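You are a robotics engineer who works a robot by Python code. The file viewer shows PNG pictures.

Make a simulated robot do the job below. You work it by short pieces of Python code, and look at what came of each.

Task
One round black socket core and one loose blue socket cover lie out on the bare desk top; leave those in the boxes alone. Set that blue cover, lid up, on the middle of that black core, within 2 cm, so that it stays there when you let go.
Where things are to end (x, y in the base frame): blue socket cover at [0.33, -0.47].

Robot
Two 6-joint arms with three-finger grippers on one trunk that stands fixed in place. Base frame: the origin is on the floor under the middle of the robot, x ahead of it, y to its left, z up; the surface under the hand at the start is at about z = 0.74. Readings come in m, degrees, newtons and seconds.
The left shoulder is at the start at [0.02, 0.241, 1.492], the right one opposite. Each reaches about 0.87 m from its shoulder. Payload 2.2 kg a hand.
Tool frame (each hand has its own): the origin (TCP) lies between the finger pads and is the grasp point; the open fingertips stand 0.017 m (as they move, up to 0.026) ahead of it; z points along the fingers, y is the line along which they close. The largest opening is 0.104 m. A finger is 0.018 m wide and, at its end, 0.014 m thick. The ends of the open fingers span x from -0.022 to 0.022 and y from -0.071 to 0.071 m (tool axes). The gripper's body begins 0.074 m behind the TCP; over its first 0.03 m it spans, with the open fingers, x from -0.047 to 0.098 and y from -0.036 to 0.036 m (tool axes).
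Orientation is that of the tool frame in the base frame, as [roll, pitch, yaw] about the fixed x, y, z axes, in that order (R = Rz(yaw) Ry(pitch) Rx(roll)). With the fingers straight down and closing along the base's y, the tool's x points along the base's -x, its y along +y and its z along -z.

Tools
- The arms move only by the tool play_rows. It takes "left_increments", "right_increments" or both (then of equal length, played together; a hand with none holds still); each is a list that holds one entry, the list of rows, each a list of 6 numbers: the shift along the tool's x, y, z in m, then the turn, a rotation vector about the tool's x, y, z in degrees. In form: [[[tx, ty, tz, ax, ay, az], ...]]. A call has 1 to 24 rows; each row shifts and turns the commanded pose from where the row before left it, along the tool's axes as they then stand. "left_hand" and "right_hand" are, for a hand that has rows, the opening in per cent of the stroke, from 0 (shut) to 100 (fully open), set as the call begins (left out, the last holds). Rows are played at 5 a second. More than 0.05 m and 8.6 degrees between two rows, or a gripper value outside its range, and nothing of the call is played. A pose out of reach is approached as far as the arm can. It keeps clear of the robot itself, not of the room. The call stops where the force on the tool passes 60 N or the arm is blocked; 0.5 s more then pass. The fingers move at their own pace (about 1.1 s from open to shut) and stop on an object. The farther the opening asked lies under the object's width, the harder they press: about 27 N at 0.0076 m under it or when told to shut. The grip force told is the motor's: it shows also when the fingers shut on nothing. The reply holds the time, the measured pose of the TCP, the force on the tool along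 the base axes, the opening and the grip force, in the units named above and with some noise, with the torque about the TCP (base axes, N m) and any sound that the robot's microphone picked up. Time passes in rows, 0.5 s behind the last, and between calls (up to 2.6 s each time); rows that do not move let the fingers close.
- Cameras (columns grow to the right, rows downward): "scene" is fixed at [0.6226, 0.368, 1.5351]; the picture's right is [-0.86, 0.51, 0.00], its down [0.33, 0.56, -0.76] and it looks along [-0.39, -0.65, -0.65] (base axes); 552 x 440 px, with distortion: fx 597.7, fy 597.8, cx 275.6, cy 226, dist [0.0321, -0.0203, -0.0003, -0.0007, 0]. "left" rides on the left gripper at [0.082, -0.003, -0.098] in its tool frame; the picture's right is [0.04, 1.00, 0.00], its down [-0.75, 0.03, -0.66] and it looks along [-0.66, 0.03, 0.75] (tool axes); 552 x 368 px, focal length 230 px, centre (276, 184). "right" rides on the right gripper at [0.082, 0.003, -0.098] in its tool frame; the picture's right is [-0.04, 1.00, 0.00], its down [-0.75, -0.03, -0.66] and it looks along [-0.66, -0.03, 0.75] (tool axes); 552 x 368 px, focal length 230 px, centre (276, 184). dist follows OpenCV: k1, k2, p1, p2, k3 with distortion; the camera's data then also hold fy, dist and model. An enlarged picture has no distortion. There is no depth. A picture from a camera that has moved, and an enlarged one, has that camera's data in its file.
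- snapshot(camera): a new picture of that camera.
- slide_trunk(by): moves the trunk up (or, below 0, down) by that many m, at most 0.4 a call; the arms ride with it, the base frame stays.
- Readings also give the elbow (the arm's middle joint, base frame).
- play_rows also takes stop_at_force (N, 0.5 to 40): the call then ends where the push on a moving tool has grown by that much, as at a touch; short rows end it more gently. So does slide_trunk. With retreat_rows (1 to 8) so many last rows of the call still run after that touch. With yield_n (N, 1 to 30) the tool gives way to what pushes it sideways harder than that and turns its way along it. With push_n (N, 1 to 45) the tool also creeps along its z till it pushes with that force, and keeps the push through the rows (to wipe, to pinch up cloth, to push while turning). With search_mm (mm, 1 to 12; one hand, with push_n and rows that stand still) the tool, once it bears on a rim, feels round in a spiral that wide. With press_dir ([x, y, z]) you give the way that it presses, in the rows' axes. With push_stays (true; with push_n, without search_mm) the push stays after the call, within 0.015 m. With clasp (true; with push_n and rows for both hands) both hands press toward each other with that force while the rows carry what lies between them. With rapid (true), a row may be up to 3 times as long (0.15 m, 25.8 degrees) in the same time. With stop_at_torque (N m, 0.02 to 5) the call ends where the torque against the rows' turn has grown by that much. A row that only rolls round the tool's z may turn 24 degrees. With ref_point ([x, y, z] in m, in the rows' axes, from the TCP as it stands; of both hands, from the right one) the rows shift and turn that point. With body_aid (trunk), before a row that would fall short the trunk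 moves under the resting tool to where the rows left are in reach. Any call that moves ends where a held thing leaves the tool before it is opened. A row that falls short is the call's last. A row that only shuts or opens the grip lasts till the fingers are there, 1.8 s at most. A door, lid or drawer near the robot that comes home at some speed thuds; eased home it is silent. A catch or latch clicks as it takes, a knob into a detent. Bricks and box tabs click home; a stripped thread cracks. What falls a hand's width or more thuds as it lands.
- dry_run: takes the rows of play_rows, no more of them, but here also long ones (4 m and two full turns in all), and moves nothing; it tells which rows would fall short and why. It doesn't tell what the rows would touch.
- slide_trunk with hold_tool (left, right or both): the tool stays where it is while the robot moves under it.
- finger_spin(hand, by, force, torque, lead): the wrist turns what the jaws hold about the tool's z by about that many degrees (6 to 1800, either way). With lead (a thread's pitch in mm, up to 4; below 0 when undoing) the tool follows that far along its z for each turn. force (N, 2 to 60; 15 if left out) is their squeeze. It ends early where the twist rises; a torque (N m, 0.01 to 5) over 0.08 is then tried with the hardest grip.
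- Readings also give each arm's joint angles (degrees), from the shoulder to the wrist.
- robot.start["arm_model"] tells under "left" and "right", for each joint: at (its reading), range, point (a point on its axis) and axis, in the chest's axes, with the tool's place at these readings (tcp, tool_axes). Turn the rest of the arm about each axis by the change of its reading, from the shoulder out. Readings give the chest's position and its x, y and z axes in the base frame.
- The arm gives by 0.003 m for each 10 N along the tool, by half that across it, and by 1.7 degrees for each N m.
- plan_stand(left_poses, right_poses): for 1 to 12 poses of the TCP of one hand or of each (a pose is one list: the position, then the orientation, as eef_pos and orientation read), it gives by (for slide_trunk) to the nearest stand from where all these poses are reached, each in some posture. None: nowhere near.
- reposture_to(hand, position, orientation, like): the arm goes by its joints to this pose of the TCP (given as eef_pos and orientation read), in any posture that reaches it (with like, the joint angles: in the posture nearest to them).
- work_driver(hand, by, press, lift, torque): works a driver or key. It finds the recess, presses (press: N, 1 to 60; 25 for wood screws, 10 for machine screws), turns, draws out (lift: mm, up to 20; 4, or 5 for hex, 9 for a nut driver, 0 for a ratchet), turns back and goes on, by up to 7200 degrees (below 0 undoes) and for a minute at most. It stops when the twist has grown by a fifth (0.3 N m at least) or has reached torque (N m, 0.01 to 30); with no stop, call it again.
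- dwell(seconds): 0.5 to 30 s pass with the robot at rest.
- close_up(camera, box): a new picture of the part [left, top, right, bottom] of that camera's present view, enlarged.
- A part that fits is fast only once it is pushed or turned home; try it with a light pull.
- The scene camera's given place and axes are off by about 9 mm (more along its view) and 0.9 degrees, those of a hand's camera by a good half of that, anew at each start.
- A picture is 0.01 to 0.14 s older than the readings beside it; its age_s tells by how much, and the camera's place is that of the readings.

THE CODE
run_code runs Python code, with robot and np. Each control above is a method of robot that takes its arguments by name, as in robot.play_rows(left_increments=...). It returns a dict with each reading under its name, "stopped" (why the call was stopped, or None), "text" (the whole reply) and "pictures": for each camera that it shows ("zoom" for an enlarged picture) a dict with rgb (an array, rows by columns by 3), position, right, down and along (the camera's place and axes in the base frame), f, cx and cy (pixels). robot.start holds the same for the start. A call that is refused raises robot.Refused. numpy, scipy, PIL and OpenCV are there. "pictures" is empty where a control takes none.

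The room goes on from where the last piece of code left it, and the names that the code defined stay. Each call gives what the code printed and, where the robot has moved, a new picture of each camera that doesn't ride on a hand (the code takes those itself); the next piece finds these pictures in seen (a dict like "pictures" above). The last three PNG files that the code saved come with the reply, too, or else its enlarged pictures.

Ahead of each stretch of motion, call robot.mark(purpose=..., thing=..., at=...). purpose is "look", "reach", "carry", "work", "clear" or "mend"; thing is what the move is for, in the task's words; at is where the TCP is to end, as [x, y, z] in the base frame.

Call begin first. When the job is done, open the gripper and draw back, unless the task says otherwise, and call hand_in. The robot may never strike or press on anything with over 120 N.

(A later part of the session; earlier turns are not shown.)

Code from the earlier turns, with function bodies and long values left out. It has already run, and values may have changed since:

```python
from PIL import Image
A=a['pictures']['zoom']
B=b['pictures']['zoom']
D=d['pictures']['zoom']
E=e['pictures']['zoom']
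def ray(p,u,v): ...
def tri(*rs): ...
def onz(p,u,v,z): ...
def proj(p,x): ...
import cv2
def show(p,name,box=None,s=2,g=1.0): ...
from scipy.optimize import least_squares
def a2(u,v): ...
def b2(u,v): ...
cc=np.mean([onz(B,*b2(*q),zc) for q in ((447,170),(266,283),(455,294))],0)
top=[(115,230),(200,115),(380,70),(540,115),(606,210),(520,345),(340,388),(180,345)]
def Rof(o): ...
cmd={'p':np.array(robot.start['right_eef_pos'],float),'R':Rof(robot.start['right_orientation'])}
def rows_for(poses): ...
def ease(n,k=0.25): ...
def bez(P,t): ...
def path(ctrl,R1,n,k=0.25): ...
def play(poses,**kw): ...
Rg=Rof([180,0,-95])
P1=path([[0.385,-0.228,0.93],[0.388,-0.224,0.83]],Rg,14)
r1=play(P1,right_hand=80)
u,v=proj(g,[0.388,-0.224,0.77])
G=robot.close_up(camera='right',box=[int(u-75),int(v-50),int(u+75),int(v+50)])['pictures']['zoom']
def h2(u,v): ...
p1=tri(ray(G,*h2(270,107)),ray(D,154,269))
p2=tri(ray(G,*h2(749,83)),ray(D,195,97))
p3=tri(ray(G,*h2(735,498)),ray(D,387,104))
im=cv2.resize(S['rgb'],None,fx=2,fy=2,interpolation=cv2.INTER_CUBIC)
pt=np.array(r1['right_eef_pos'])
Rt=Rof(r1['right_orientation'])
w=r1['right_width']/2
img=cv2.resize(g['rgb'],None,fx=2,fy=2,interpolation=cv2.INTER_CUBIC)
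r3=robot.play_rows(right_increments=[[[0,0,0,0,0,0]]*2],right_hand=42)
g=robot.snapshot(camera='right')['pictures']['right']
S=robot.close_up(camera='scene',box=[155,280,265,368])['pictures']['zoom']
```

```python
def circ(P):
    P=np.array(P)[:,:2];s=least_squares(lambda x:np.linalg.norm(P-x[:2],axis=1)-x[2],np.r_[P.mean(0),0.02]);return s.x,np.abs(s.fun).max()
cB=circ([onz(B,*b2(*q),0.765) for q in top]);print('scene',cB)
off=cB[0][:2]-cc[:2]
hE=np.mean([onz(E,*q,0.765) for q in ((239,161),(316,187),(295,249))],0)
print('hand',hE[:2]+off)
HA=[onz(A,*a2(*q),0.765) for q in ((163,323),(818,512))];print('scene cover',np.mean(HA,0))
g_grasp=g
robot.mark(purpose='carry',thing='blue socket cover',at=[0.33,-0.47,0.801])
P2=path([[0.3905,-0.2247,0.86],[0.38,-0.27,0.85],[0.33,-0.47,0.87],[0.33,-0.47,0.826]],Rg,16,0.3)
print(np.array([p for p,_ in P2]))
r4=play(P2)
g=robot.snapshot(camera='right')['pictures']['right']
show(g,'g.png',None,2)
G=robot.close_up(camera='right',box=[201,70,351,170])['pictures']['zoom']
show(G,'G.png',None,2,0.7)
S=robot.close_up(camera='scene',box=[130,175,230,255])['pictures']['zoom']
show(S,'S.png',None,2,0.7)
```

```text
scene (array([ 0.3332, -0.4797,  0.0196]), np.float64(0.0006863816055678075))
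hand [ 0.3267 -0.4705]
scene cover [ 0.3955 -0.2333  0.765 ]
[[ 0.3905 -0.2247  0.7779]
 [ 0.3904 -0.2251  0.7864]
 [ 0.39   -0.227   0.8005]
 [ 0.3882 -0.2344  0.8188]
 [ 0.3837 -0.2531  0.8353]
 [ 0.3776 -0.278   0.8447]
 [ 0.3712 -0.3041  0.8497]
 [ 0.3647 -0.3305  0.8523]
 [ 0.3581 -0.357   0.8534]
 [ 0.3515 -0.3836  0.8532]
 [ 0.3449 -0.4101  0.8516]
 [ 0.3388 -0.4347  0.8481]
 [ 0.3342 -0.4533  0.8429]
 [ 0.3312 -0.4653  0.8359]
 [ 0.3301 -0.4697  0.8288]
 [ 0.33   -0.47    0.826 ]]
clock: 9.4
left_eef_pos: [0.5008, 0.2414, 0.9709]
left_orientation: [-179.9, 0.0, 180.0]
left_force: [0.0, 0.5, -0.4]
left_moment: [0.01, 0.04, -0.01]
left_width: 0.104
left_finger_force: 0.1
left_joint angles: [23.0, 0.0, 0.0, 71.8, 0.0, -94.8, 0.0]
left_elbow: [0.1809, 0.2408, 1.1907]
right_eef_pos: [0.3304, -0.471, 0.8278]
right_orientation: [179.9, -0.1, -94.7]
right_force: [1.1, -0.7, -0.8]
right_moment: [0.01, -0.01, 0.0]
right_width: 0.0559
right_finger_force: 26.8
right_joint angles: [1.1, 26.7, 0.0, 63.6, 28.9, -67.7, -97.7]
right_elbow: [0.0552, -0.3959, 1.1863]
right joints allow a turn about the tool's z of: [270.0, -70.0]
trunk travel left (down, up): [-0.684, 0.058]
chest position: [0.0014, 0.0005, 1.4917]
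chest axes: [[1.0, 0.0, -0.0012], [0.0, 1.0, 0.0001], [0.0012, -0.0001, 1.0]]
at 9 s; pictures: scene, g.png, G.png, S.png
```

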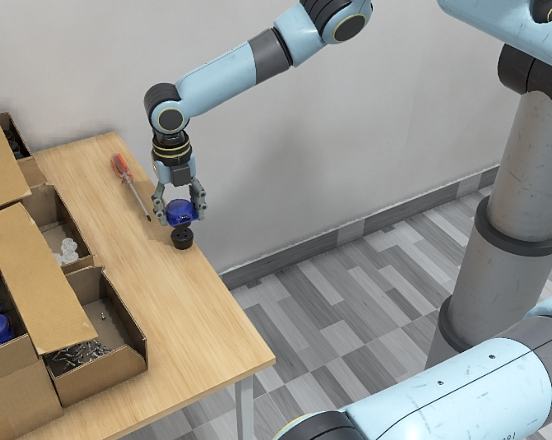

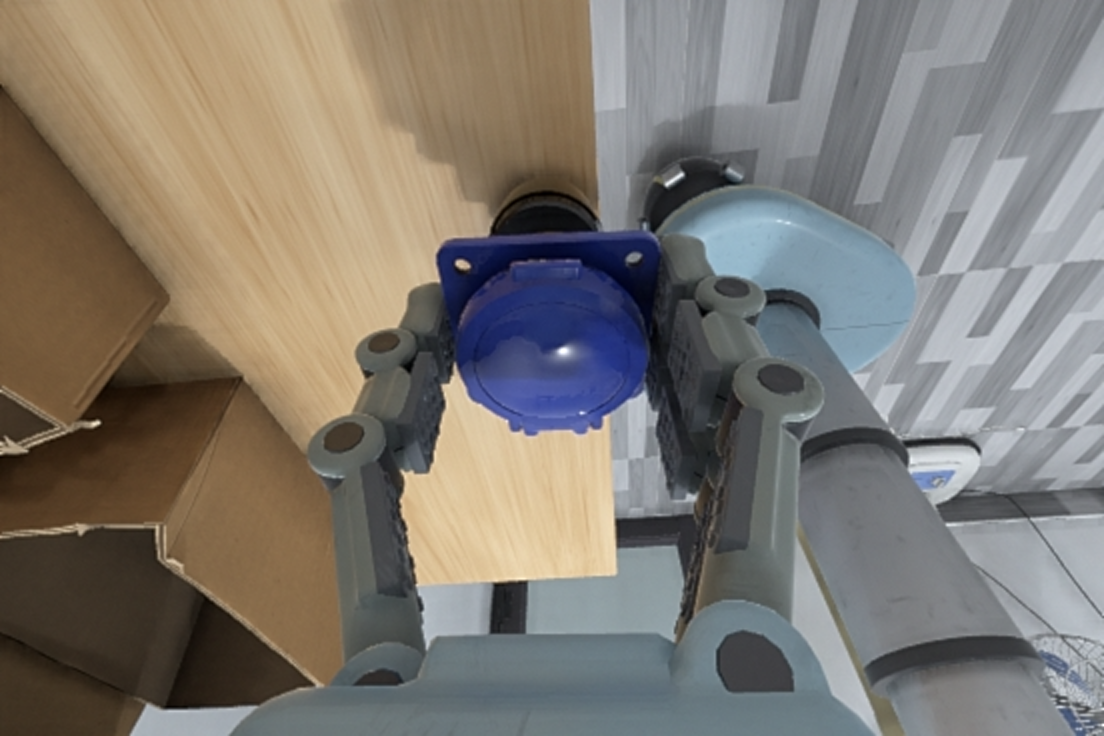

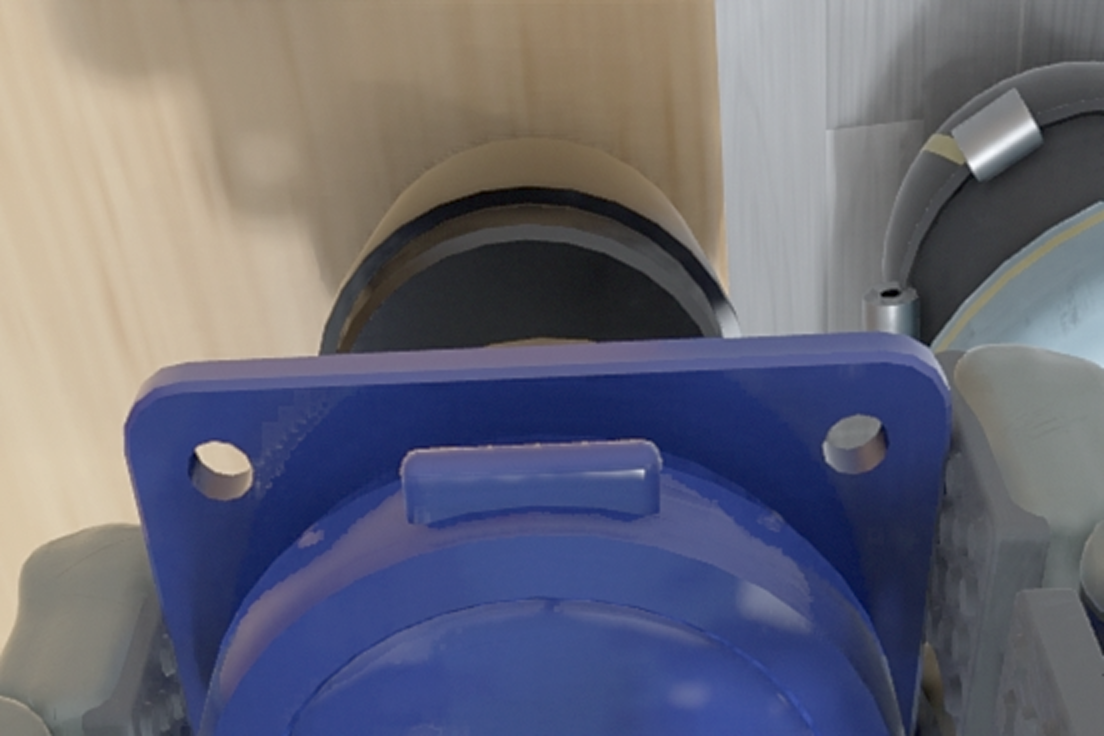

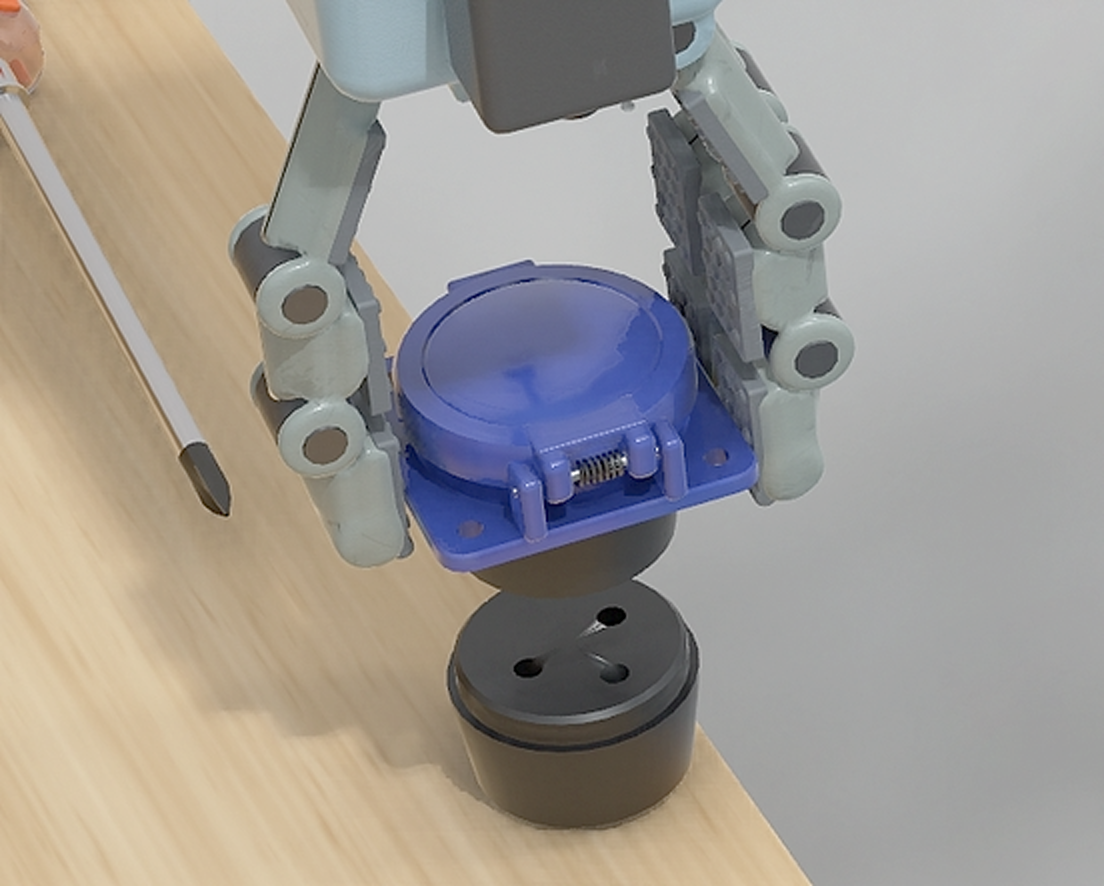

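```python
print(G['position'],g_grasp['position'])
dz=G['position'][2]-g_grasp['position'][2]
arcb=[(160,535),(220,592),(300,624),(380,631),(470,618),(560,575),(615,515)]
s=least_squares(lambda x:[np.linalg.norm(onz(B,*b2(*q),0.765-x[0])[:2]-cB[0][:2])-x[1] for q in arcb],[0.02,0.02]);print('core h,r',s.x,s.fun)
zf=0.765+dz
q0=onz(G,*h2(222,471),zf);q1=onz(G,*h2(855,444),zf);w=q0-q1
cenG=(q0+q1)/2+np.array([-w[1],w[0],0])/2;print('hand: cover',cenG,np.linalg.norm(w))
s0=onz(S,*h2(471,529),zf);s1=onz(S,*h2(716,456),zf);w=s0-s1
cenS=(s0+s1)/2-np.array([-w[1],w[0],0])/2;print('scene: cover',cenS,np.linalg.norm(w))
print('scene stub',circ([onz(S,*h2(*q),0.74+dz) for q in ((472,573),(505,591),(555,598),(605,591),(645,572),(668,545))]))
for zc in (0.763,0.765,0.767):
    print(zc,'hand core',circ([onz(G,*h2(*q),zc) for q in ((354,346),(385,300),(440,261),(530,240),(610,254),(670,292),(702,333))]),'scene core',circ([onz(B,*b2(*q),zc) for q in top]))
print('hand core bottom',circ([onz(G,*h2(*q),0.74) for q in ((395,200),(440,162),(490,142),(535,137),(590,147),(640,173),(675,208))]))
print('scene core bottom',circ([onz(B,*b2(*q),0.74) for q in arcb]))
```

```text
[ 0.3194 -0.5529  0.926 ] [ 0.3804 -0.3062  0.8736]
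core h,r [0.0263 0.0196] [ 0.0001 -0.0003 -0.0002 -0.      0.0002  0.0002 -0.    ]
hand: cover [ 0.3291 -0.4727  0.8174] 0.04497243257989528
scene: cover [ 0.3322 -0.4772  0.8174] 0.043557768794271916
scene stub (array([ 0.3319, -0.4781,  0.0191]), np.float64(0.0002217666449456368))
0.763 hand core (array([ 0.3315, -0.4693,  0.0204]), np.float64(7.204472326055242e-05)) scene core (array([ 0.3325, -0.4819,  0.0197]), np.float64(0.0006881641832817975))
0.765 hand core (array([ 0.3313, -0.4703,  0.0201]), np.float64(7.116073896599323e-05)) scene core (array([ 0.3332, -0.4797,  0.0196]), np.float64(0.0006863816055678075))
0.767 hand core (array([ 0.3312, -0.4714,  0.0199]), np.float64(7.027675464974653e-05)) scene core (array([ 0.334 , -0.4775,  0.0196]), np.float64(0.0006845990278015919))
hand core bottom (array([ 0.3313, -0.4716,  0.0201]), np.float64(2.3206083836727065e-05))
scene core bottom (array([ 0.3335, -0.4784,  0.0197]), np.float64(0.00023181172554486568))
at 9 s; pictures: none, as the robot has not moved
```

```python
robot.mark(purpose='carry',thing='blue socket cover',at=[0.332,-0.4695,0.801])
zs=[0.822,0.817,0.812,0.808,0.805,0.803,0.8015,0.8003,0.7991,0.798,0.797]
P3=[(np.array([0.33+0.0017*min(1,(i+1)/3),-0.47+0.0007*min(1,(i+1)/3),z]),Rg) for i,z in enumerate(zs)]
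r5=play(P3,stop_at_force=3)
g=robot.snapshot(camera='right')['pictures']['right']
show(g,'g.png',None,2)
S=robot.close_up(camera='scene',box=[130,180,230,260])['pictures']['zoom']
show(S,'S.png',None,2,0.7)
```

```text
clock: 11.6
left_eef_pos: [0.5008, 0.2415, 0.971]
left_orientation: [-179.9, 0.0, 180.0]
left_force: [0.2, 0.5, 0.6]
left_moment: [-0.03, -0.01, -0.07]
left_width: 0.104
left_finger_force: 0.0
left_joint angles: [23.1, 0.0, 0.0, 71.8, 0.0, -94.8, 0.0]
left_elbow: [0.1809, 0.2408, 1.1907]
right_eef_pos: [0.3316, -0.47, 0.8048]
right_orientation: [179.9, -0.1, -94.7]
right_force: [-0.6, 0.4, -0.9]
right_moment: [-0.01, 0.01, -0.03]
right_width: 0.0559
right_finger_force: 27.1
right_joint angles: [4.3, 24.7, 0.0, 55.7, 27.7, -63.4, -100.5]
right_elbow: [0.0747, -0.3856, 1.1819]
right joints allow a turn about the tool's z of: [270.0, -70.0]
trunk travel left (down, up): [-0.684, 0.058]
chest position: [0.0012, 0.0006, 1.4917]
chest axes: [[1.0, 0.0, -0.0011], [0.0, 1.0, 0.0], [0.0011, 0.0, 1.0]]
stopped in row 8 (right hand): the force on the tool changed by as much as was asked; the commanded pose now lies on the row's line, as far along as the tool got
at 12 s; pictures: scene, g.png, S.png
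```

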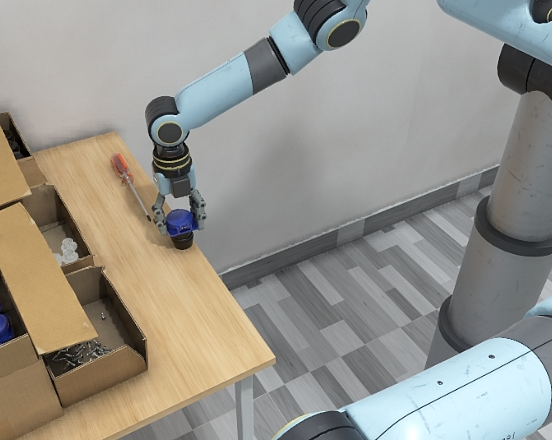

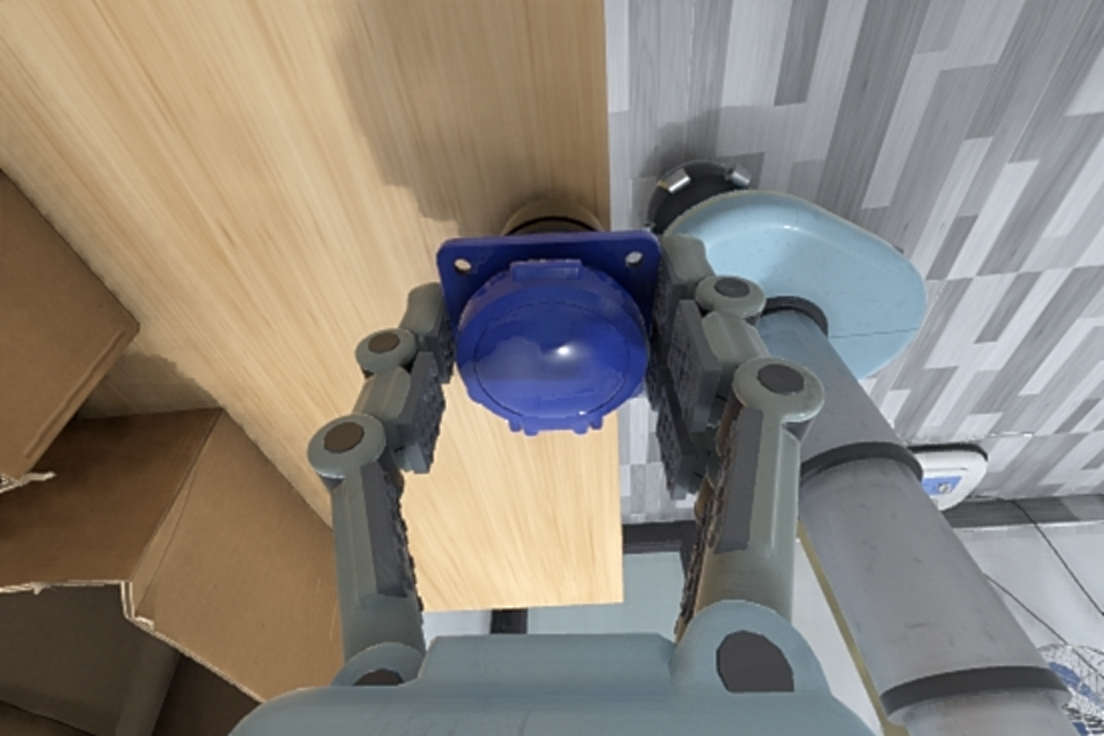

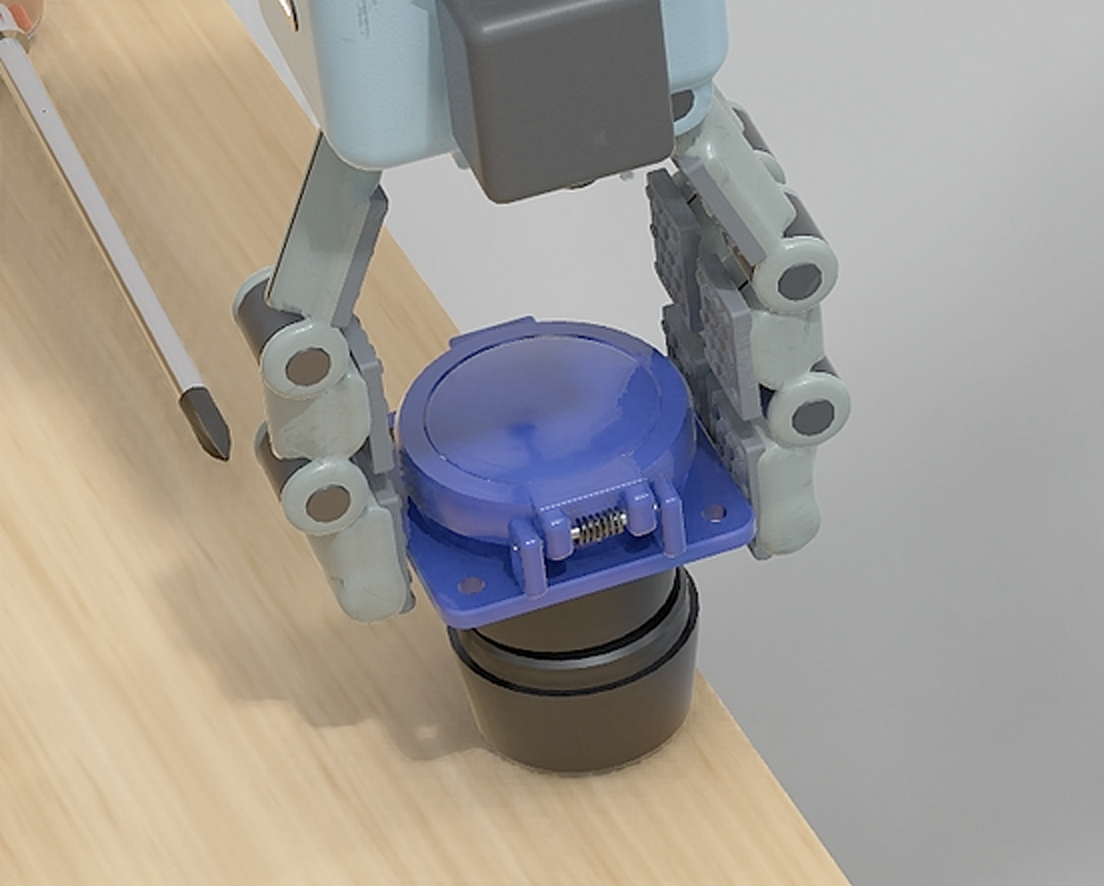

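```python
robot.mark(purpose='carry',thing='blue socket cover',at=[0.3316,-0.47,0.8033])
r6=robot.play_rows(right_increments=[[[0,0,0.0014,0,0,0]]]);print(r6['text'])
S=robot.close_up(camera='scene',box=[130,180,230,260])['pictures']['zoom']
show(S,'S.png',None,2,0.7)
```

```text
clock: 11.9
left_eef_pos: [0.5008, 0.2414, 0.9711]
left_orientation: [-179.9, 0.0, 180.0]
left_force: [0.7, -0.4, 0.1]
left_moment: [0.01, -0.01, -0.02]
left_width: 0.104
left_finger_force: 0.1
left_joint angles: [23.1, 0.0, 0.0, 71.8, 0.0, -94.8, 0.0]
left_elbow: [0.1809, 0.2408, 1.1907]
right_eef_pos: [0.3317, -0.4703, 0.8044]
right_orientation: [179.9, -0.1, -94.7]
right_force: [0.8, -0.4, 1.7]
right_moment: [-0.04, -0.01, -0.02]
right_width: 0.0559
right_finger_force: 27.0
right_joint angles: [4.4, 24.7, 0.0, 55.5, 27.7, -63.3, -100.6]
right_elbow: [0.0747, -0.3856, 1.1819]
right joints allow a turn about the tool's z of: [270.0, -70.0]
trunk travel left (down, up): [-0.684, 0.058]
chest position: [0.0013, 0.0005, 1.4918]
chest axes: [[1.0, 0.0, -0.0011], [0.0, 1.0, 0.0001], [0.0011, -0.0001, 1.0]]
at 12 s; pictures: scene, S.png
```

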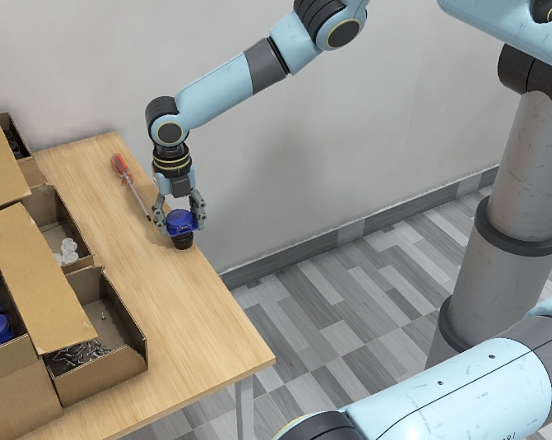

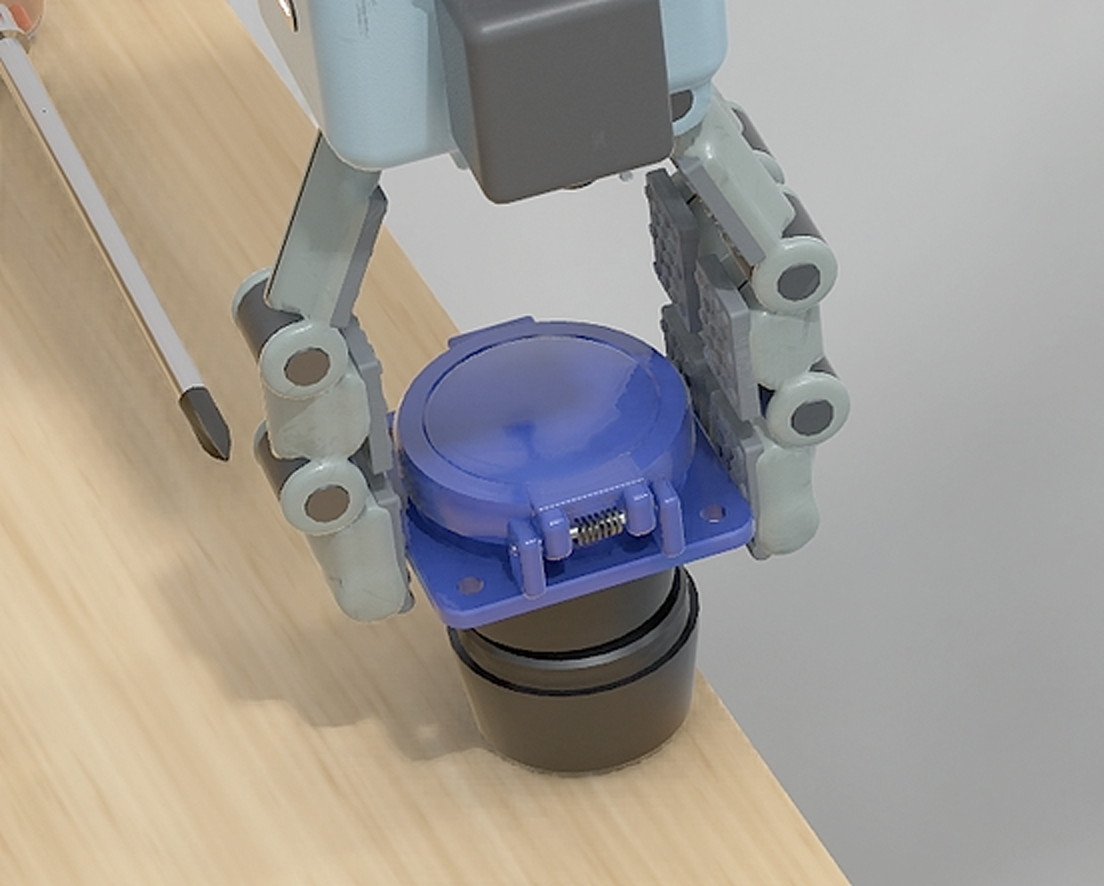

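```python
robot.mark(purpose='clear',thing='blue socket cover',at=[0.3317,-0.47,0.913])
up=np.diff(np.r_[0,ease(8,0.35)])*0.11
r7=robot.play_rows(right_increments=[[[0,0,0,0,0,0]]*3+[[0,0,-float(x),0,0,0] for x in up]],right_hand=100);print(r7['text'])
g=robot.snapshot(camera='right')['pictures']['right']
u,v=proj(g,[0.331,-0.47,0.785])
G=robot.close_up(camera='right',box=[int(u-60),int(v-40),int(u+60),int(v+40)])['pictures']['zoom']
show(G,'G.png',None,2,0.7)
S=robot.close_up(camera='scene',box=[130,180,230,260])['pictures']['zoom']
show(S,'S.png',None,2,0.7)
```

```text
clock: 15.6
left_eef_pos: [0.5008, 0.2415, 0.971]
left_orientation: [-179.9, 0.0, 180.0]
left_force: [-0.8, -0.1, 0.2]
left_moment: [0.0, 0.0, 0.01]
left_width: 0.104
left_finger_force: 0.1
left_joint angles: [23.1, 0.0, 0.0, 71.8, 0.0, -94.8, 0.0]
left_elbow: [0.1809, 0.2408, 1.1907]
right_eef_pos: [0.3302, -0.4692, 0.9124]
right_orientation: [179.9, -0.2, -94.7]
right_force: [0.0, 0.7, -0.8]
right_moment: [-0.03, -0.04, 0.02]
right_width: 0.1036
right_finger_force: 0.1
right_joint angles: [-5.1, 34.0, 0.0, 83.9, 34.2, -79.9, -88.7]
right_elbow: [0.0252, -0.4325, 1.2065]
right joints allow a turn about the tool's z of: [260.0, -80.0]
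trunk travel left (down, up): [-0.684, 0.058]
chest position: [0.0013, 0.0005, 1.4917]
chest axes: [[1.0, 0.0, -0.0011], [0.0, 1.0, 0.0001], [0.0011, -0.0001, 1.0]]
at 16 s; pictures: scene, G.png, S.png
```

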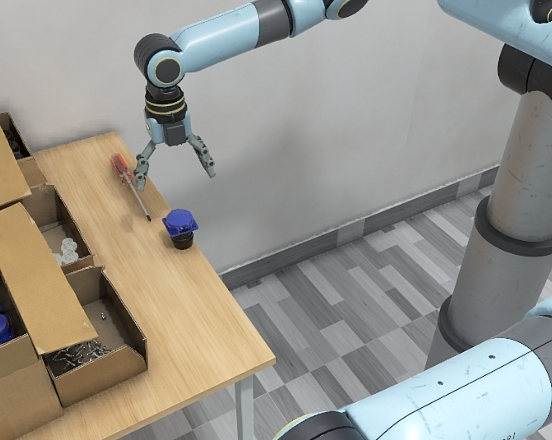

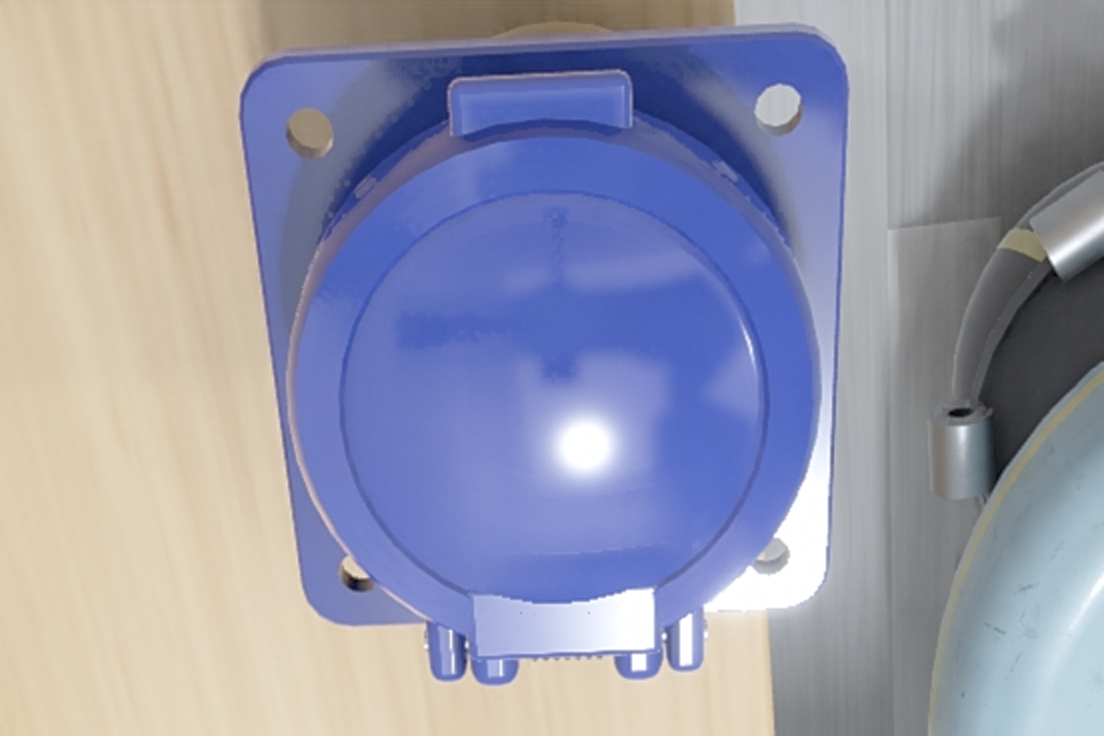

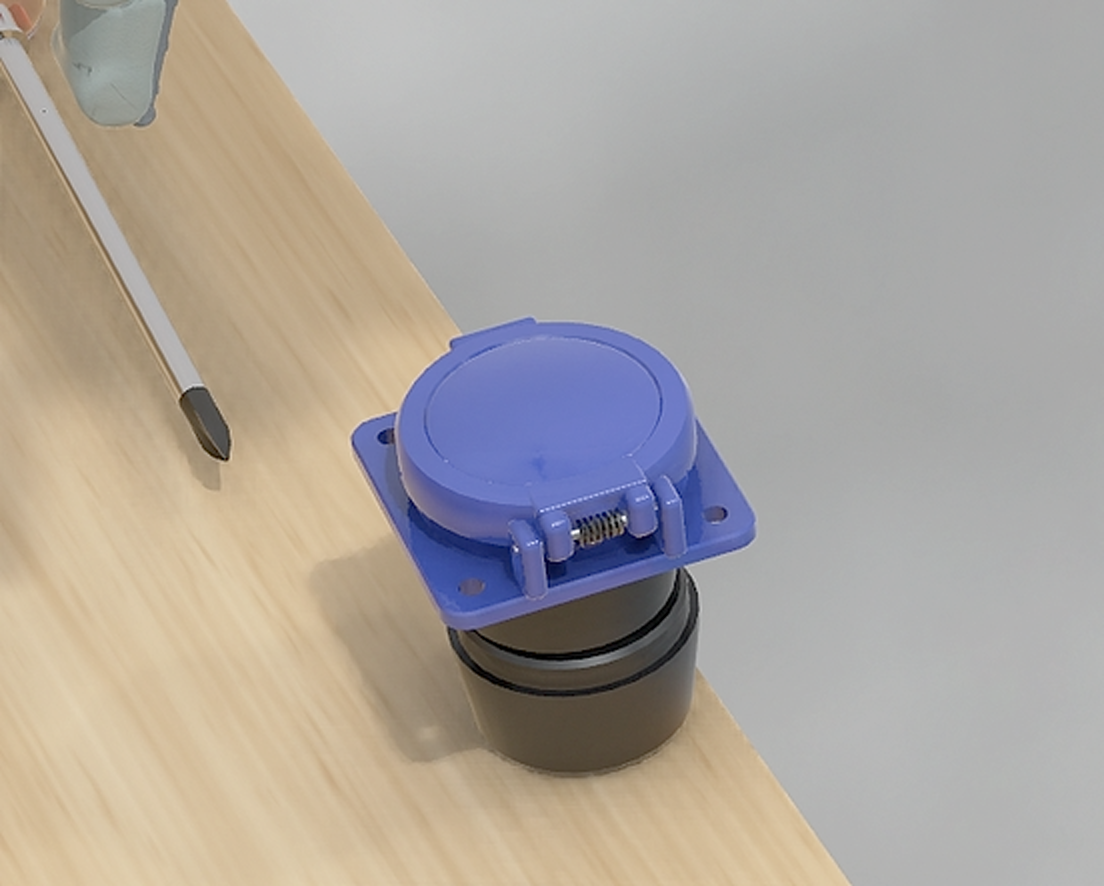

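```python
print(np.mean([onz(G,*h2(*x),0.793) for x in ((310,133),(779,109),(768,555),(362,574))],0))
```

```text
[ 0.3306 -0.4747  0.793 ]
at 16 s; pictures: none, as the robot has not moved
```

Request:
hand_in()

```text
Handed in.
```

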